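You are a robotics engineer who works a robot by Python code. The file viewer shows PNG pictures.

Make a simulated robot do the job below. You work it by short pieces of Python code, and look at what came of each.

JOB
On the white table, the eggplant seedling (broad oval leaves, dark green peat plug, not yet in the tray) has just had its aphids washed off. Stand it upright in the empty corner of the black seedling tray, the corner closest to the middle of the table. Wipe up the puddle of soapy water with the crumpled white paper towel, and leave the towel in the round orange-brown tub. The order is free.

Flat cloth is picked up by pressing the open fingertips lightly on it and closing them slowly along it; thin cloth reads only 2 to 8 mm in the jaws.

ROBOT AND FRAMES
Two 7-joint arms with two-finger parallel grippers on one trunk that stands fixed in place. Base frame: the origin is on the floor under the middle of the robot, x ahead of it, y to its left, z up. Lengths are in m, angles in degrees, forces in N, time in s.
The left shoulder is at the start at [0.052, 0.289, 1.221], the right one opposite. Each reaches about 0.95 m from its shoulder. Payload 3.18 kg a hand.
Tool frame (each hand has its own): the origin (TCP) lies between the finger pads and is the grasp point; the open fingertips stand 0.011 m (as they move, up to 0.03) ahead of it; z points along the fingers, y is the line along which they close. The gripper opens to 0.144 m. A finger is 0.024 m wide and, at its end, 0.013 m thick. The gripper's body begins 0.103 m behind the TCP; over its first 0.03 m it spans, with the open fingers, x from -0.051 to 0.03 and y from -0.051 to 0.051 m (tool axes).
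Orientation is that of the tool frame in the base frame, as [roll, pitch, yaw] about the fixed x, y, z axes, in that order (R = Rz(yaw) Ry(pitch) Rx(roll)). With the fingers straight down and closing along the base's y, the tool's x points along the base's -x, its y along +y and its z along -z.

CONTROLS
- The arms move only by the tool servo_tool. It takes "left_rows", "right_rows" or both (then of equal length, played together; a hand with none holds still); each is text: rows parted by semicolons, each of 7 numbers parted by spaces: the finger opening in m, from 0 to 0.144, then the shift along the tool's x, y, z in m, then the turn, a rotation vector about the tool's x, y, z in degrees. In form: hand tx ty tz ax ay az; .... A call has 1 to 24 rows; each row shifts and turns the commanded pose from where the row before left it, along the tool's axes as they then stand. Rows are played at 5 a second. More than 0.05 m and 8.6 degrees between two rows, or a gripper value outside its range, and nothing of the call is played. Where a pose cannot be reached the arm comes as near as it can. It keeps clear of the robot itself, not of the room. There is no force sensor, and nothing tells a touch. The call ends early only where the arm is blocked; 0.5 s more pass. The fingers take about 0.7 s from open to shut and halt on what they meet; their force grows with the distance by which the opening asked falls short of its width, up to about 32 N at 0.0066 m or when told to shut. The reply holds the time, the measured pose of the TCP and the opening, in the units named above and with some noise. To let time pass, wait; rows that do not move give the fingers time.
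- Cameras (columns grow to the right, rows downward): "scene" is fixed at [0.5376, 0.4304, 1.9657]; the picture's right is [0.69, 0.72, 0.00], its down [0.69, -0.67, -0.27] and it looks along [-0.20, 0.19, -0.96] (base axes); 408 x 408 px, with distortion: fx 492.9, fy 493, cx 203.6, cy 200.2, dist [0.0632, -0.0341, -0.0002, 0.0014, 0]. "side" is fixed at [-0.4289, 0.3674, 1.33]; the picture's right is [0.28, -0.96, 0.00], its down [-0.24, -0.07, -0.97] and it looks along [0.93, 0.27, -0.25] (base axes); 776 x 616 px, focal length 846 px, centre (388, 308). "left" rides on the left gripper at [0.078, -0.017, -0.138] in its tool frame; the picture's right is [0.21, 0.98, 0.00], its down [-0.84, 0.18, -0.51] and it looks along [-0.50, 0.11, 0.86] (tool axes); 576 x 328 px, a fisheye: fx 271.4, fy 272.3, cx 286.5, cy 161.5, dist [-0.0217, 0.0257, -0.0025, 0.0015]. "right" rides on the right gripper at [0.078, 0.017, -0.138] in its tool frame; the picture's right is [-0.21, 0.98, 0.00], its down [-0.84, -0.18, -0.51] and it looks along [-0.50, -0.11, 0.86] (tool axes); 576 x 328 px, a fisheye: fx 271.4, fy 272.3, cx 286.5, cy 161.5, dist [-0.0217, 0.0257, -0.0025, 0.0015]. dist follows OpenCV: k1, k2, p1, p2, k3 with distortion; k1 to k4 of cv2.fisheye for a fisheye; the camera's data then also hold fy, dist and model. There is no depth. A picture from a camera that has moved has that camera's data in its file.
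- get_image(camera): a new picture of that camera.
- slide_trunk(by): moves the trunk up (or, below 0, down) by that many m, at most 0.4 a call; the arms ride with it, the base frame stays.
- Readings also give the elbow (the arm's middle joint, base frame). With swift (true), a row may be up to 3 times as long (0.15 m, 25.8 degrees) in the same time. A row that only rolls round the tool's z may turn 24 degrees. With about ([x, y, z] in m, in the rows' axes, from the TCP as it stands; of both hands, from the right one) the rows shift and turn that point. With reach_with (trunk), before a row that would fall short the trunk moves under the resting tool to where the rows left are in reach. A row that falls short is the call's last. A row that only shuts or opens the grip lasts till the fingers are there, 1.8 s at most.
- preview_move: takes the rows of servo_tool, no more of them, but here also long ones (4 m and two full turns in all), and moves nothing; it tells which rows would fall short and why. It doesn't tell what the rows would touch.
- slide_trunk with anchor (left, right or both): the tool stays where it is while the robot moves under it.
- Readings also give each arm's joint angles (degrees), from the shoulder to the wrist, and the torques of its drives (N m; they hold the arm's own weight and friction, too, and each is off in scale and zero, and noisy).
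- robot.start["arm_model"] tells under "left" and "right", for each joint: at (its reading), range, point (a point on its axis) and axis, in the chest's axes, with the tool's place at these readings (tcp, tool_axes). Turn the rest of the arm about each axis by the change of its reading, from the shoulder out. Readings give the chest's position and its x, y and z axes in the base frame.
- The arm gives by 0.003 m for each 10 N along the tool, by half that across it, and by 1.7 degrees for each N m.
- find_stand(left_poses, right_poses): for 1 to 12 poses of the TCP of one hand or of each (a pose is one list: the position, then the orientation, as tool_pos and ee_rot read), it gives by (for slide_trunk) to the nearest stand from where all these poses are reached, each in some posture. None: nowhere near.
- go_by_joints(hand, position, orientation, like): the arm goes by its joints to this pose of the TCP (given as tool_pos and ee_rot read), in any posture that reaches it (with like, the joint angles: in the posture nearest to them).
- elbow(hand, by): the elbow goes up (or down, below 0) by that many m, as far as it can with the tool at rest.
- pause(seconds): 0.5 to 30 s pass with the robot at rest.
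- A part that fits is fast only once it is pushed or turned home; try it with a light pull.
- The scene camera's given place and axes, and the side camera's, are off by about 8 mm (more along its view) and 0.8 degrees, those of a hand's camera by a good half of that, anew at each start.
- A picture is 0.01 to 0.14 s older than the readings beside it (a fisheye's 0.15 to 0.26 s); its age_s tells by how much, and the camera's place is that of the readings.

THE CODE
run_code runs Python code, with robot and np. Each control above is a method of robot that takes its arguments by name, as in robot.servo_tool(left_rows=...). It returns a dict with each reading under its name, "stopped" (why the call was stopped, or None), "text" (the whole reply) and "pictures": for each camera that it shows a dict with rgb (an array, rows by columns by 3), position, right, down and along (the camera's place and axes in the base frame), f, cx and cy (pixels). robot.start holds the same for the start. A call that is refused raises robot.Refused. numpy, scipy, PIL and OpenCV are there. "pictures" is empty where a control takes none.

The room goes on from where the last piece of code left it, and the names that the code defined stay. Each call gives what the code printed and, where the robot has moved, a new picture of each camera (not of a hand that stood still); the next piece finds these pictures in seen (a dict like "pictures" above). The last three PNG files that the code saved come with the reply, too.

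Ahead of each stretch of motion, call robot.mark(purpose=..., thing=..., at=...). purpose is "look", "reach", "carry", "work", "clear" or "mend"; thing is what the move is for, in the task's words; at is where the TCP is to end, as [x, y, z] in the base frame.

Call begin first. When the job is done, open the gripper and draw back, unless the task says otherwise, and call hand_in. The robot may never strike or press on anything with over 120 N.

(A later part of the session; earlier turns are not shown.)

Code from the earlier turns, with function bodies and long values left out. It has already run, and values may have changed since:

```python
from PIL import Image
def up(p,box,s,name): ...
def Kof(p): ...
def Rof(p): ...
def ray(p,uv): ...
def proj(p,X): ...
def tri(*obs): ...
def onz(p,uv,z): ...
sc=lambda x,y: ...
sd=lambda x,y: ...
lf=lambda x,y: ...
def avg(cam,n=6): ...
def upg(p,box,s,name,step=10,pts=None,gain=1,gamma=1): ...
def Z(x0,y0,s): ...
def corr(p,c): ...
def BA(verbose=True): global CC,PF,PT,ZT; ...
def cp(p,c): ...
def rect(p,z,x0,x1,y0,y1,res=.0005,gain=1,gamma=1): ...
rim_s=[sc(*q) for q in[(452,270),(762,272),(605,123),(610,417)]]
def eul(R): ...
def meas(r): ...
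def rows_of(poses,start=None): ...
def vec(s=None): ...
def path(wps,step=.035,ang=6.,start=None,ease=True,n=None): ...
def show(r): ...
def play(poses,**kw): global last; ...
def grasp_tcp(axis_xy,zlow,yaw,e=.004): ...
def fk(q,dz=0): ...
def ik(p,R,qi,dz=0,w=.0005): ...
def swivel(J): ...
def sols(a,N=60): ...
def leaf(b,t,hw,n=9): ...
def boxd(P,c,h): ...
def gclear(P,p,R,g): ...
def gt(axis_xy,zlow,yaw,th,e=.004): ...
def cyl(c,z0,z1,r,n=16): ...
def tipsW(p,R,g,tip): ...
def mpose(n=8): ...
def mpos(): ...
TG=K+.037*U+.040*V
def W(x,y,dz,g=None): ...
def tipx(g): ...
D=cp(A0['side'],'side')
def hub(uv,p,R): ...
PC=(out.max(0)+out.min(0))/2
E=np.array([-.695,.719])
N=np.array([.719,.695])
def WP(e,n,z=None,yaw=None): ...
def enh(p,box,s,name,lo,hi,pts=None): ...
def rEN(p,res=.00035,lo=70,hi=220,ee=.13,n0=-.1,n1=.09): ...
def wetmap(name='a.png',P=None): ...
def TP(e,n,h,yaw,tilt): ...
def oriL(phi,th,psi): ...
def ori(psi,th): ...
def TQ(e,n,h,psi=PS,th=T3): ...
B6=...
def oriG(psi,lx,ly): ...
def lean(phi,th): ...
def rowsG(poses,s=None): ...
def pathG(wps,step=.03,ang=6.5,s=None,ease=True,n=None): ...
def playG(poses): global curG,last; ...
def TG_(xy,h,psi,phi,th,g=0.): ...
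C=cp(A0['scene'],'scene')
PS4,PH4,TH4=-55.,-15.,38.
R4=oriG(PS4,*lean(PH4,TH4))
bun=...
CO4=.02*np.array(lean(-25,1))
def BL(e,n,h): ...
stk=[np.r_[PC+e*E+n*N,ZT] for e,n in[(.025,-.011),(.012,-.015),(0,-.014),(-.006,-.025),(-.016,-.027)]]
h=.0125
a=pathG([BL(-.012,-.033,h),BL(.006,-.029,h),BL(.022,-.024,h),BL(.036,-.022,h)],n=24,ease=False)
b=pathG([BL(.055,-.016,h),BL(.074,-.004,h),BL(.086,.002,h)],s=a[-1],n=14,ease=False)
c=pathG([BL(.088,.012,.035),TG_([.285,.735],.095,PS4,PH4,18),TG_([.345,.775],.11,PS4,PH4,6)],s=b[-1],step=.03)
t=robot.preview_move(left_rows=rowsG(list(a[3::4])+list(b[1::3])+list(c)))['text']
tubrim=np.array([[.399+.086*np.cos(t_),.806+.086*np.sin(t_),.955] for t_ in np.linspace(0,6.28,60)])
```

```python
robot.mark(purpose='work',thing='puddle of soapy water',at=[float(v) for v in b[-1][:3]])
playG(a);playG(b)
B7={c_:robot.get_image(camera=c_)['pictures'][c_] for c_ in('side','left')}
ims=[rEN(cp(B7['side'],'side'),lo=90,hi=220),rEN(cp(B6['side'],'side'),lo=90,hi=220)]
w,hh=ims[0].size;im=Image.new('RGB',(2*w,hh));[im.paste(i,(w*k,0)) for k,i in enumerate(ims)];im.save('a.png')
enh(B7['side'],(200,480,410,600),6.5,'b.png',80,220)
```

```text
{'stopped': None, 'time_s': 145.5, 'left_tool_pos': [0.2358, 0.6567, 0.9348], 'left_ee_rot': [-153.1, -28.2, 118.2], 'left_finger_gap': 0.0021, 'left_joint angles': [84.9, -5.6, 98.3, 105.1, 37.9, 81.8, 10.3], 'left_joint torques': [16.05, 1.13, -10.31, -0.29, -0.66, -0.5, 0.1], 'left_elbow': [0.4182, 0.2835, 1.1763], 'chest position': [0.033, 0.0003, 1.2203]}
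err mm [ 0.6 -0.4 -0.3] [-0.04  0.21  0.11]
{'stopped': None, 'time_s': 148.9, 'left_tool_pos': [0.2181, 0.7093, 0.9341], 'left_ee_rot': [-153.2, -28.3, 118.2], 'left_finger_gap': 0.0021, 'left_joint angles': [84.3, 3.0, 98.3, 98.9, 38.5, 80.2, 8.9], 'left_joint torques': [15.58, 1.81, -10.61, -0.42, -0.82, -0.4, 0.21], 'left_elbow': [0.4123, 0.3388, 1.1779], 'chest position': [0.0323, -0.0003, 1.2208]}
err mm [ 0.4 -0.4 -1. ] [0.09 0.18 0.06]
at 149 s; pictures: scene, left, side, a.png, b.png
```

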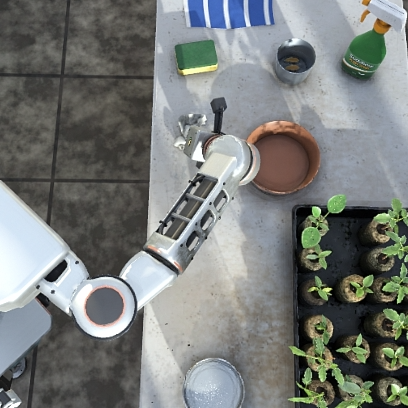

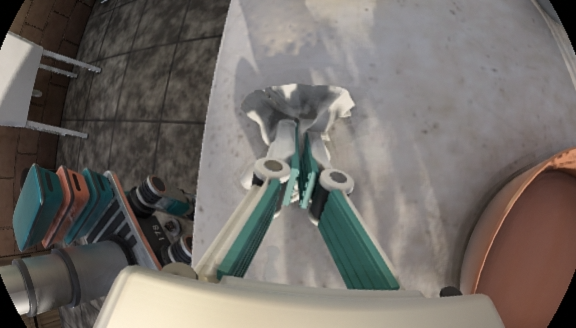

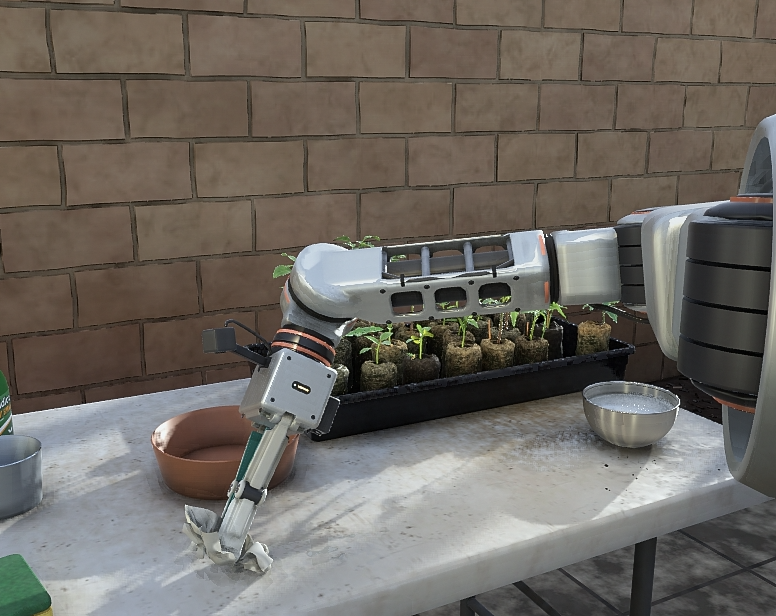

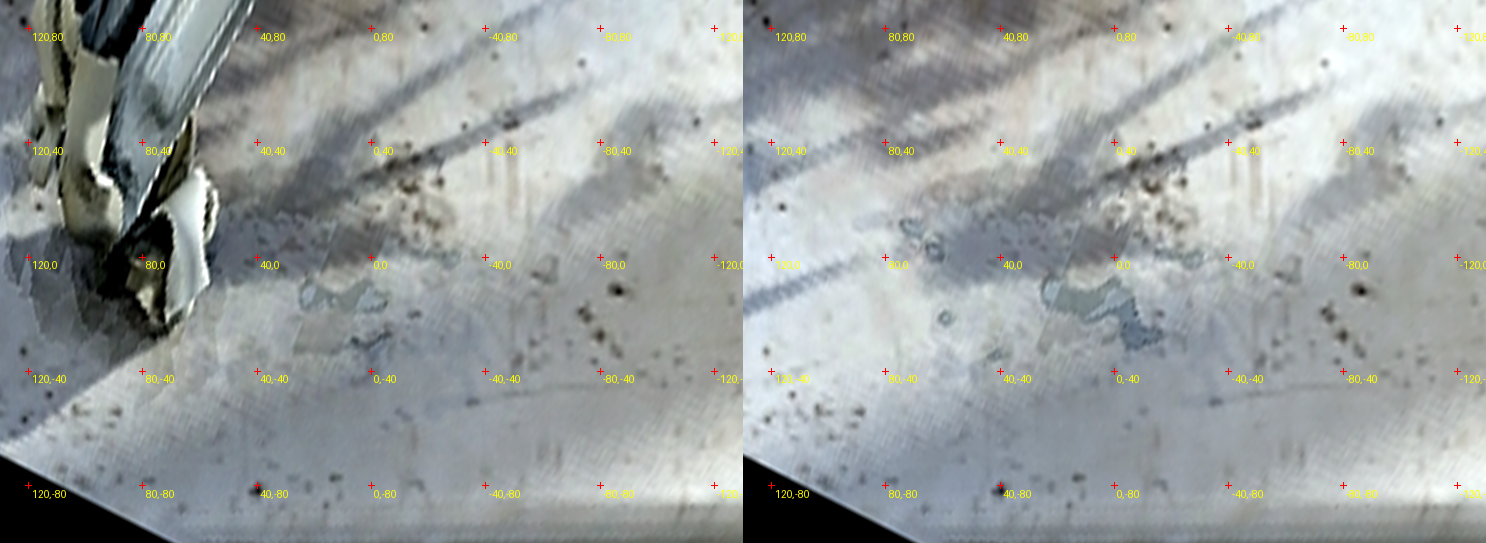

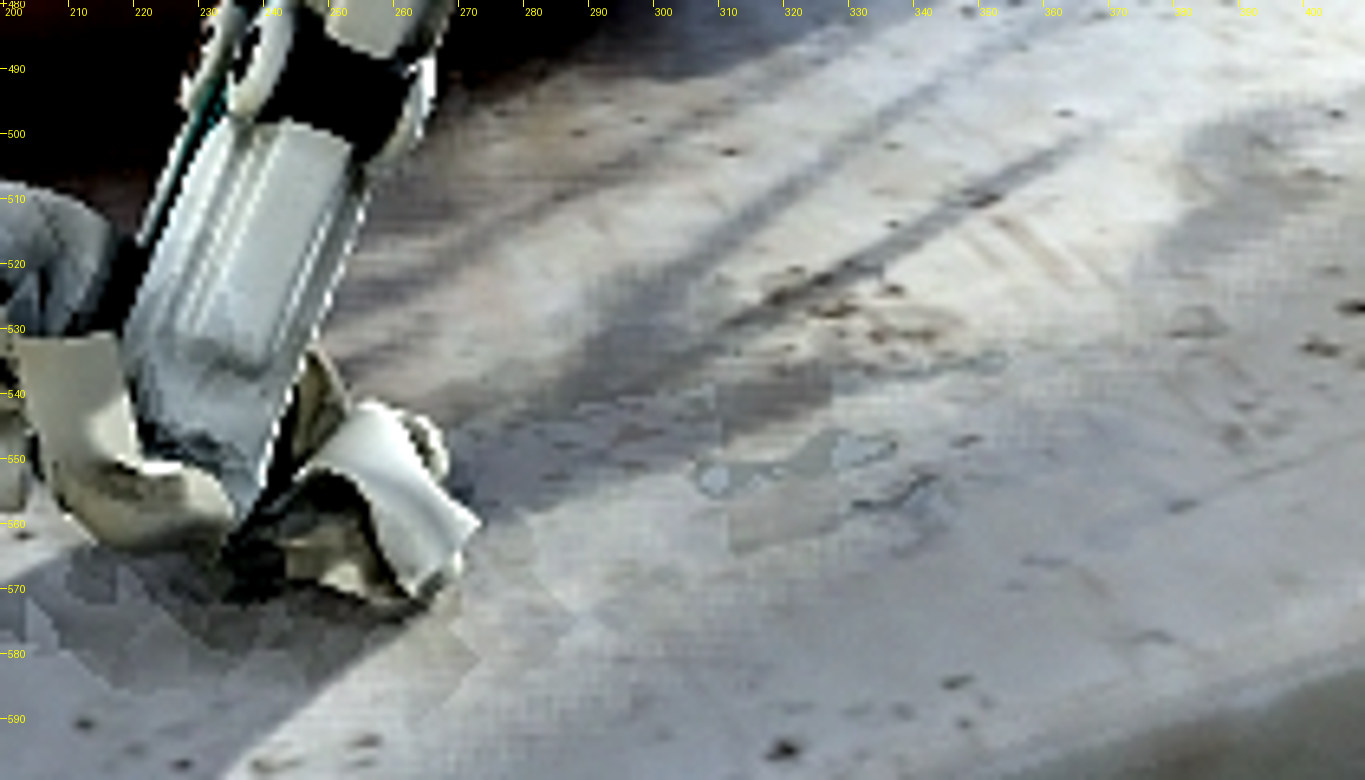

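```python
h=.0125
a=pathG([BL(.065,0,h),BL(.04,-.003,h)],n=6,ease=False)
b=pathG([BL(.02,-.004,h),BL(0,-.004,h),BL(-.016,-.001,h)],s=a[-1],n=18,ease=False)
c=pathG([BL(-.017,.008,.035),TG_([.325,.695],.095,PS4,PH4,18),TG_([.37,.76],.11,PS4,PH4,6)],s=b[-1],step=.03)
t=robot.preview_move(left_rows=rowsG(list(a[1::2])+list(b[2::3])+list(c)))['text'];print(t)
print([round(1000*gclear(tubrim,q[:3],oriG(*q[3:6]),.002)) for q in list(c)])
if 'every row' in t:
    robot.mark(purpose='work',thing='puddle of soapy water',at=[float(v) for v in b[-1][:3]])
    playG(list(a)+list(b))
    robot.mark(purpose='carry',thing='paper towel',at=[.399,.806,.955])
    playG(c)
    B8={c_:avg(c_,3) for c_ in('side','scene')}
    ims=[rEN(cp(B8['side'],'side'),lo=90,hi=220),rEN(cp(B8['scene'],'scene'),lo=90,hi=230)]
    w,hh=ims[0].size;im=Image.new('RGB',(2*w,hh));[im.paste(i,(w*k,0)) for k,i in enumerate(ims)];im.save('a.png')
    enh(B8['side'],(200,480,410,600),6.5,'b.png',100,220)
```

```text
every row is in reach
[83, 81, 74, 62, 53, 48, 52, 57, 58]
{'stopped': None, 'time_s': 158.1, 'left_tool_pos': [0.2885, 0.6343, 0.9364], 'left_ee_rot': [-153.1, -28.3, 118.2], 'left_finger_gap': 0.0021, 'left_joint angles': [85.0, -9.1, 98.1, 99.7, 33.2, 87.7, 16.2], 'left_joint torques': [18.47, 0.43, -10.57, -0.07, -0.77, -0.3, 0.18], 'left_elbow': [0.4139, 0.2596, 1.1844], 'chest position': [0.0325, -0.0017, 1.222]}
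err mm [2.1 0.  1.3] [0.04 0.26 0.11]
{'stopped': None, 'time_s': 160.5, 'left_tool_pos': [0.3744, 0.7595, 1.0378], 'left_ee_rot': [-176.2, -4.7, 125.0], 'left_finger_gap': 0.0021, 'left_joint angles': [108.6, 15.6, 96.7, 78.3, 35.4, 96.8, 4.9], 'left_joint torques': [16.09, -4.62, -9.65, -4.51, -0.04, -0.15, 0.2], 'left_elbow': [0.3796, 0.4164, 1.3201], 'chest position': [0.0329, 0.0009, 1.2171]}
err mm [2.  0.1 0.4] [0.13 0.01 0.15]
at 161 s; pictures: scene, left, side, a.png, b.png
```

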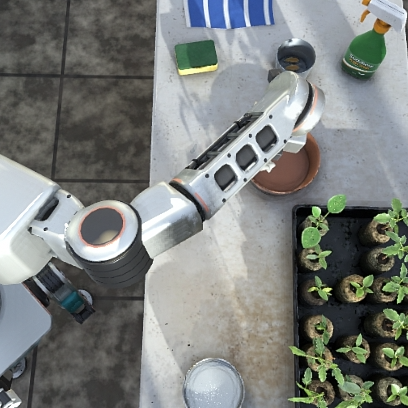

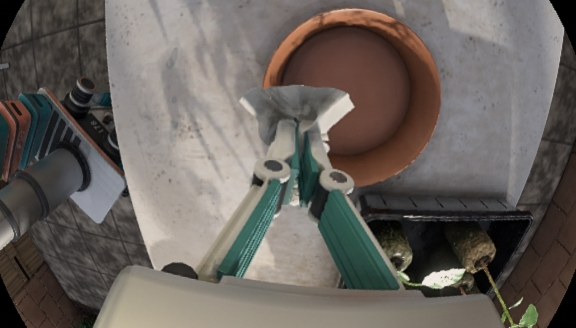

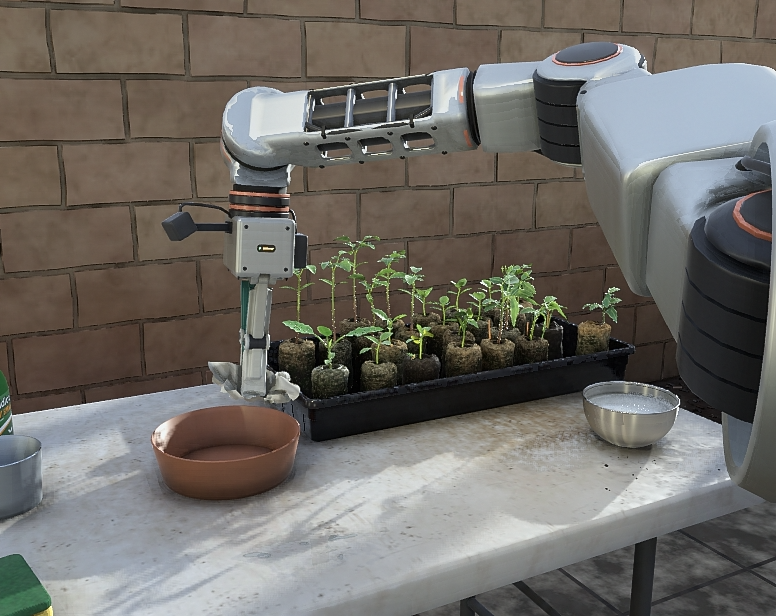

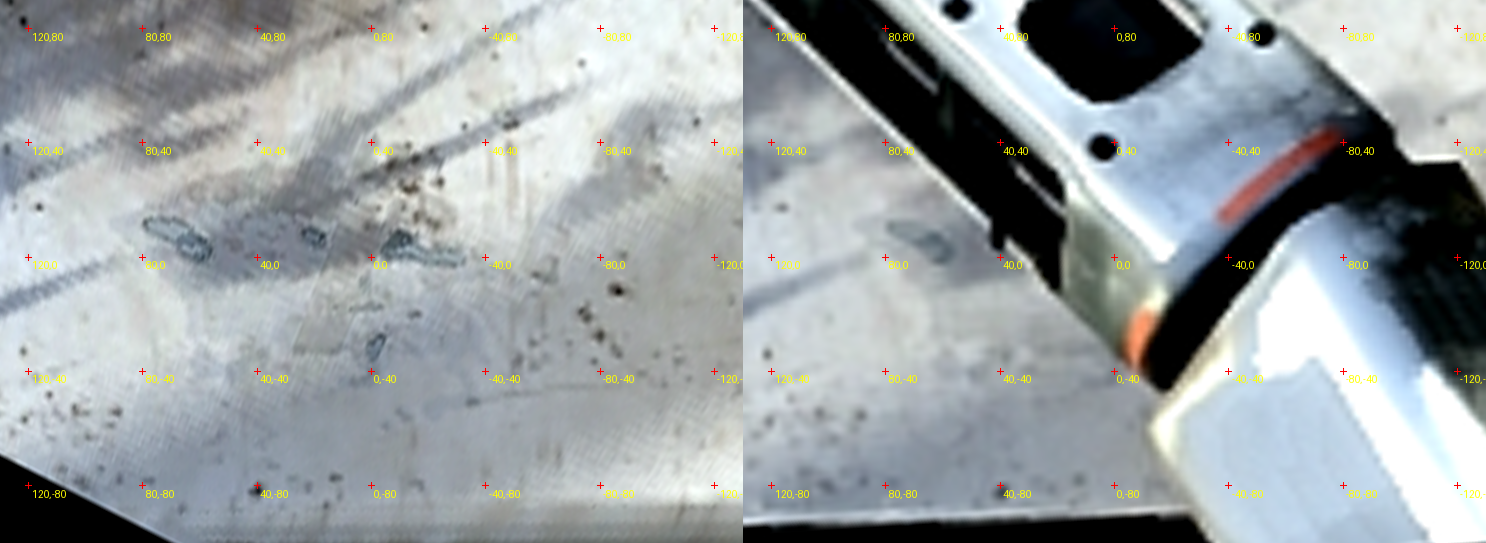

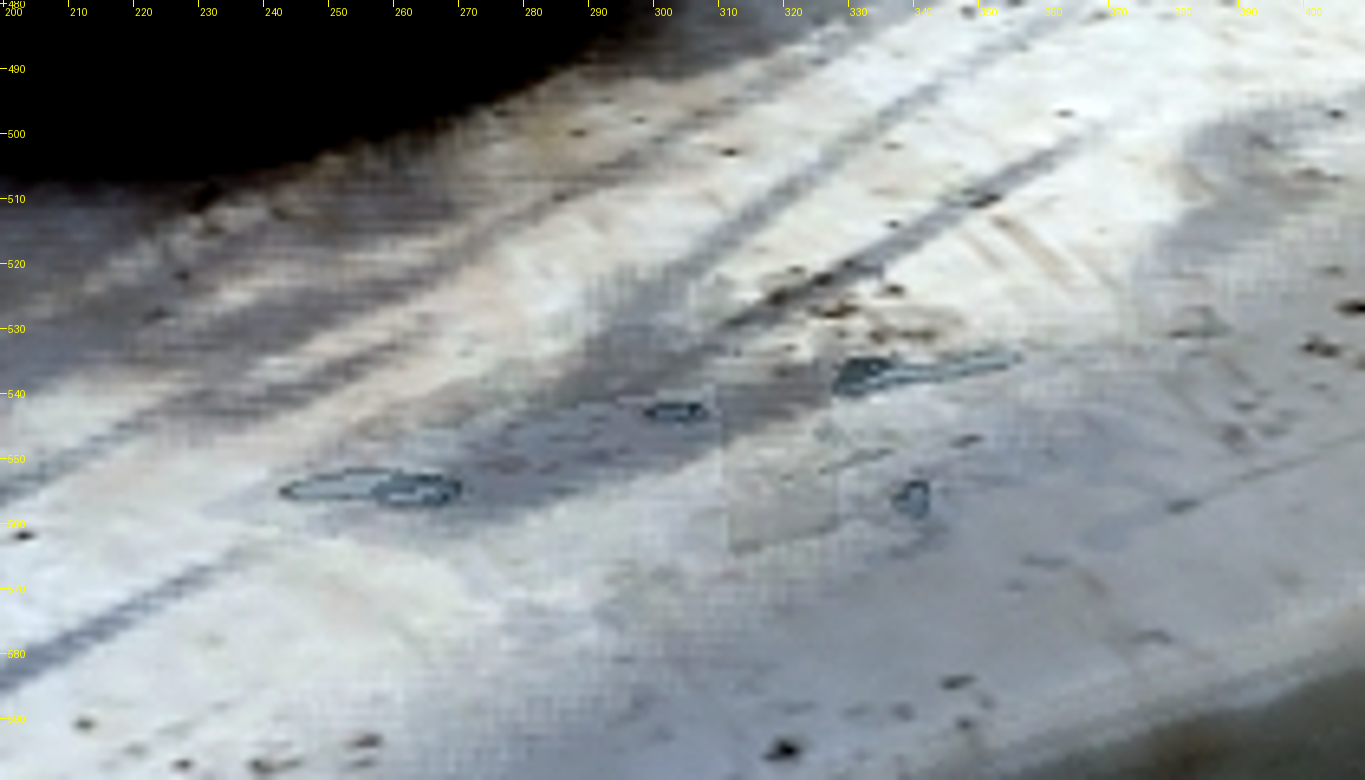

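```python
TB=np.mean([onz(C,q,.954)[:2] for q in rim_s],0);print(TB)
a=pathG([[TB[0]-.003,TB[1]-.006,1.015,PS4,1,0,0],[*TB,.975,PS4,0,0,0],[*TB,.946,PS4,0,0,0]],step=.022)
b=[[*TB,.946,PS4,0,0,.02],[*TB,.948,PS4,0,0,.045],[*TB,.952,PS4,0,0,.066]]
c=pathG([[*TB,1.0,PS4,0,0,.072],[TB[0]-.012,TB[1]-.02,1.06,PS4,0,0,.09]],s=np.array(b[-1]),step=.028)
print([round(1000*gclear(tubrim,np.array(q[:3]),oriG(*q[3:6]),q[6])) for q in list(a)+b+list(c)])
t=robot.preview_move(left_rows=rowsG(list(a)+b+list(c)))['text'];print(t)
if 'every row' in t:
    robot.mark(purpose='carry',thing='paper towel',at=[float(v) for v in a[-1][:3]])
    playG(a)
    robot.mark(purpose='clear',thing='paper towel',at=[float(v) for v in c[-1][:3]])
    playG(b+list(c))
```

```text
[0.39905 0.8061 ]
[60, 65, 70, 69, 68, 68, 65, 63, 55, 45, 38, 38, 37, 42, 51, 63, 74, 79]
every row is in reach
{'stopped': None, 'time_s': 166.8, 'left_tool_pos': [0.4017, 0.8055, 0.9456], 'left_ee_rot': [-180.0, -0.1, 125.2], 'left_finger_gap': 0.0021, 'left_joint angles': [100.2, 26.4, 104.7, 65.1, 46.7, 91.6, 9.5], 'left_joint torques': [15.81, -3.6, -8.58, -3.96, 0.15, -0.07, 0.13], 'left_elbow': [0.3606, 0.479, 1.2643], 'chest position': [0.0339, 0.0003, 1.2213]}
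err mm [ 2.7 -0.6 -0.4] [0.08 0.06 0.2 ]
{'stopped': None, 'time_s': 169.9, 'left_tool_pos': [0.3885, 0.7854, 1.06], 'left_ee_rot': [179.9, -0.1, 125.1], 'left_finger_gap': 0.0897, 'left_joint angles': [111.8, 21.4, 96.2, 70.9, 35.6, 100.6, 4.2], 'left_joint torques': [16.08, -6.34, -8.49, -4.7, 0.09, -0.02, 0.03], 'left_elbow': [0.3582, 0.4496, 1.3361], 'chest position': [0.0339, 0.0003, 1.2213]}
err mm [ 1.5 -0.7  0. ] [ 0.14 -0.02  0.1 ]
at 170 s; pictures: scene, left, side
```

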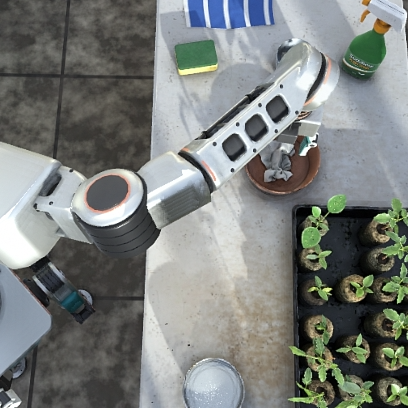

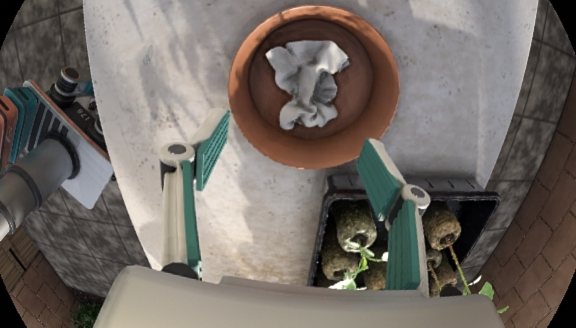

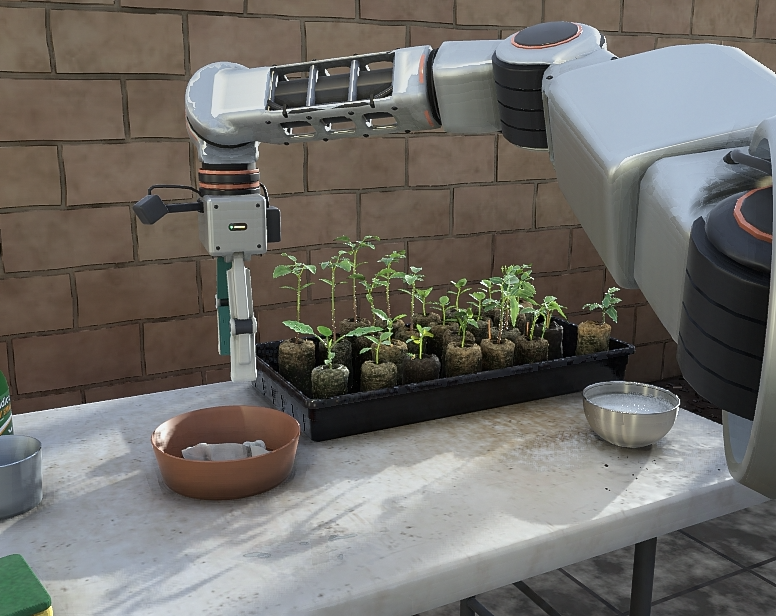

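```python
F={c_:avg(c_,4) for c_ in('scene','side','left')}
upg(F['scene'],(230,110,408,300),6,'a.png',10,proj(C,cyl(TG,.985,.985,.0235)),gamma=.8)
upg(F['side'],(140,280,460,600),4,'b.png',20)
ims=[rEN(cp(F['left'],'left'),lo=80,hi=230),rEN(cp(F['side'],'side'),lo=90,hi=220)]
w,hh=ims[0].size;im=Image.new('RGB',(2*w,hh));[im.paste(i,(w*k,0)) for k,i in enumerate(ims)];im.save('c.png')
```

```text
at 170 s; pictures: a.png, b.png, c.png
```

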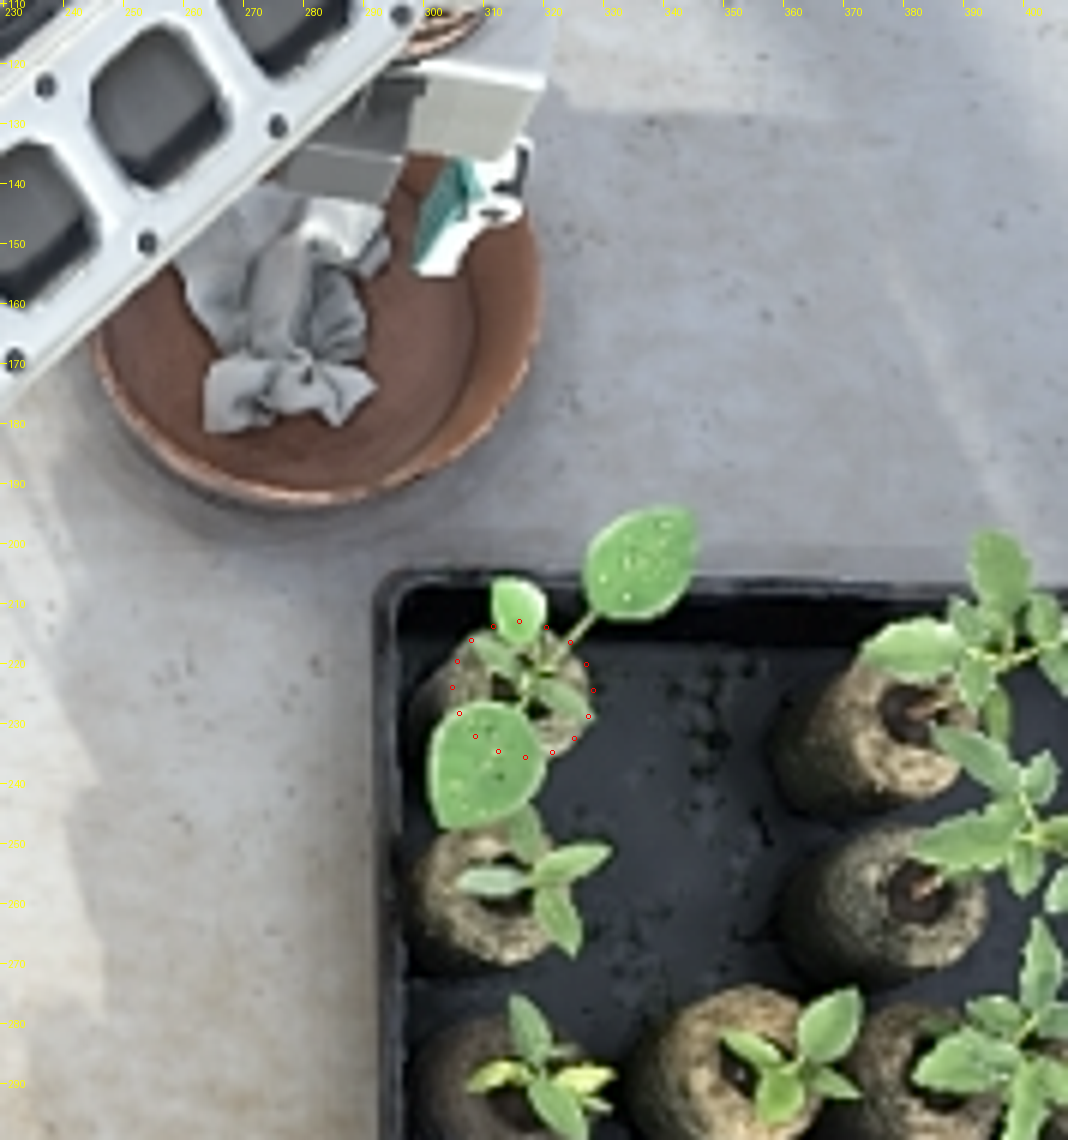

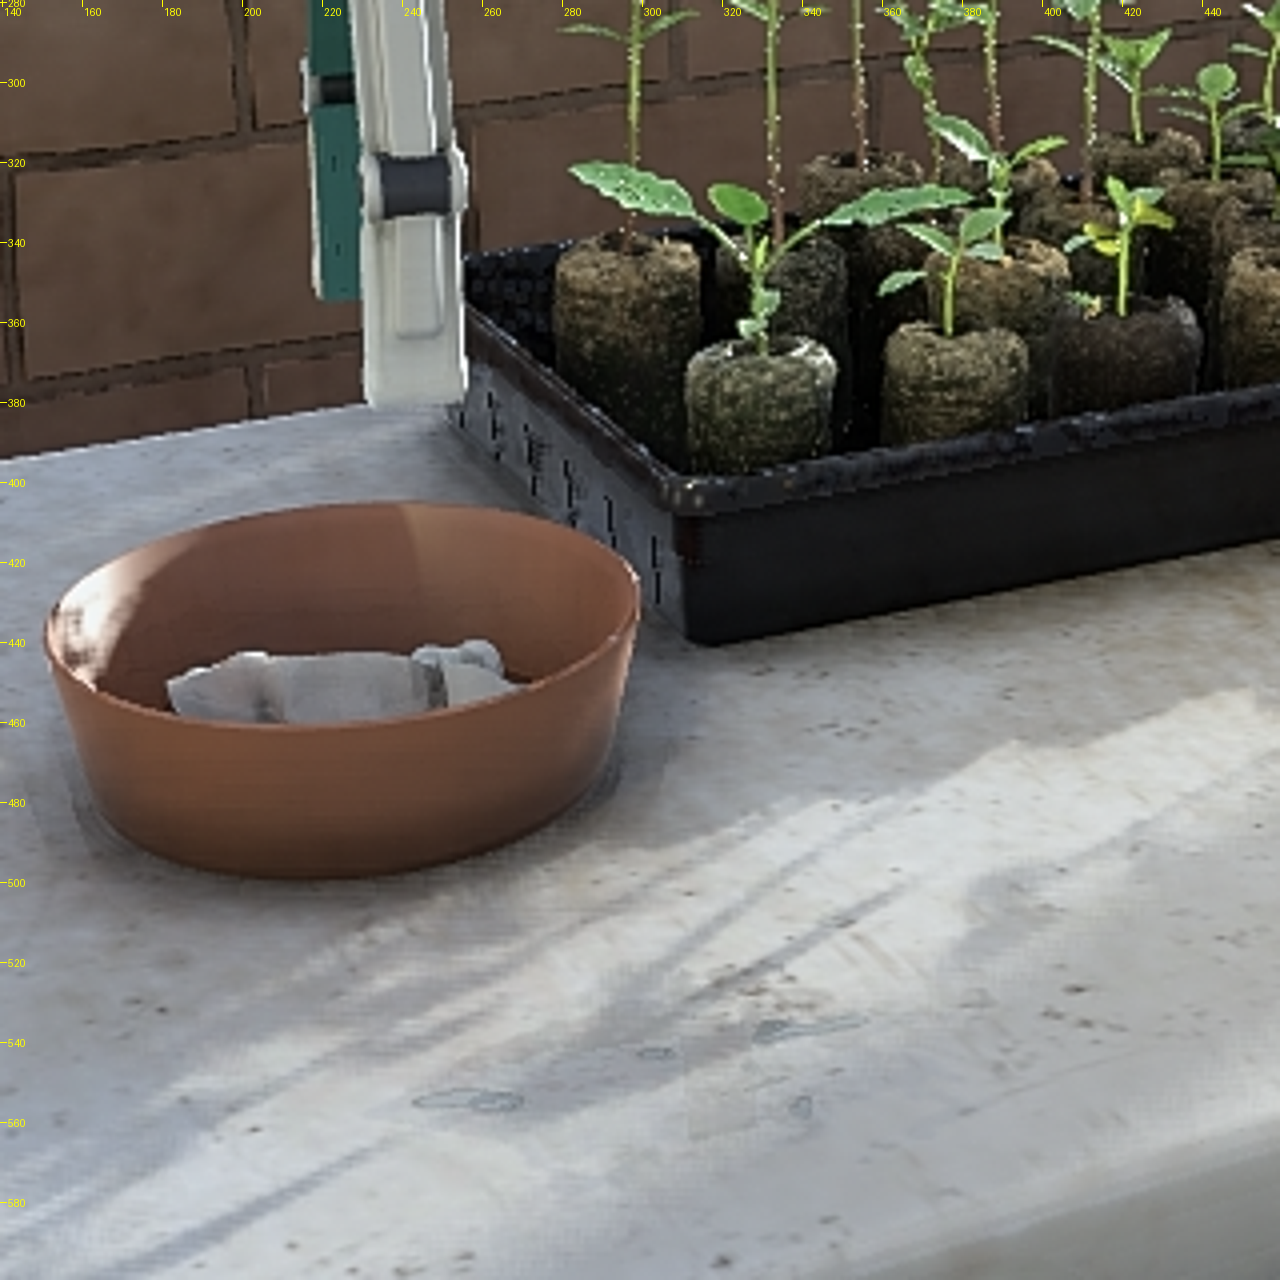

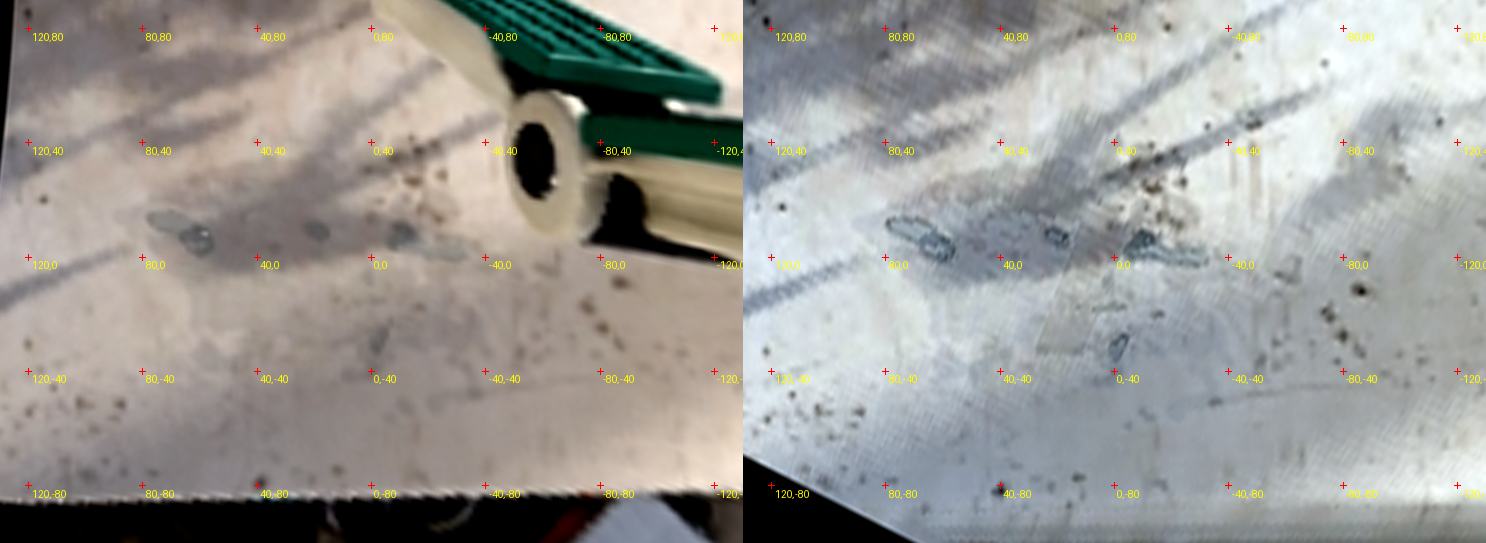

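Request:
hand_in()

```text
Handed in.
```

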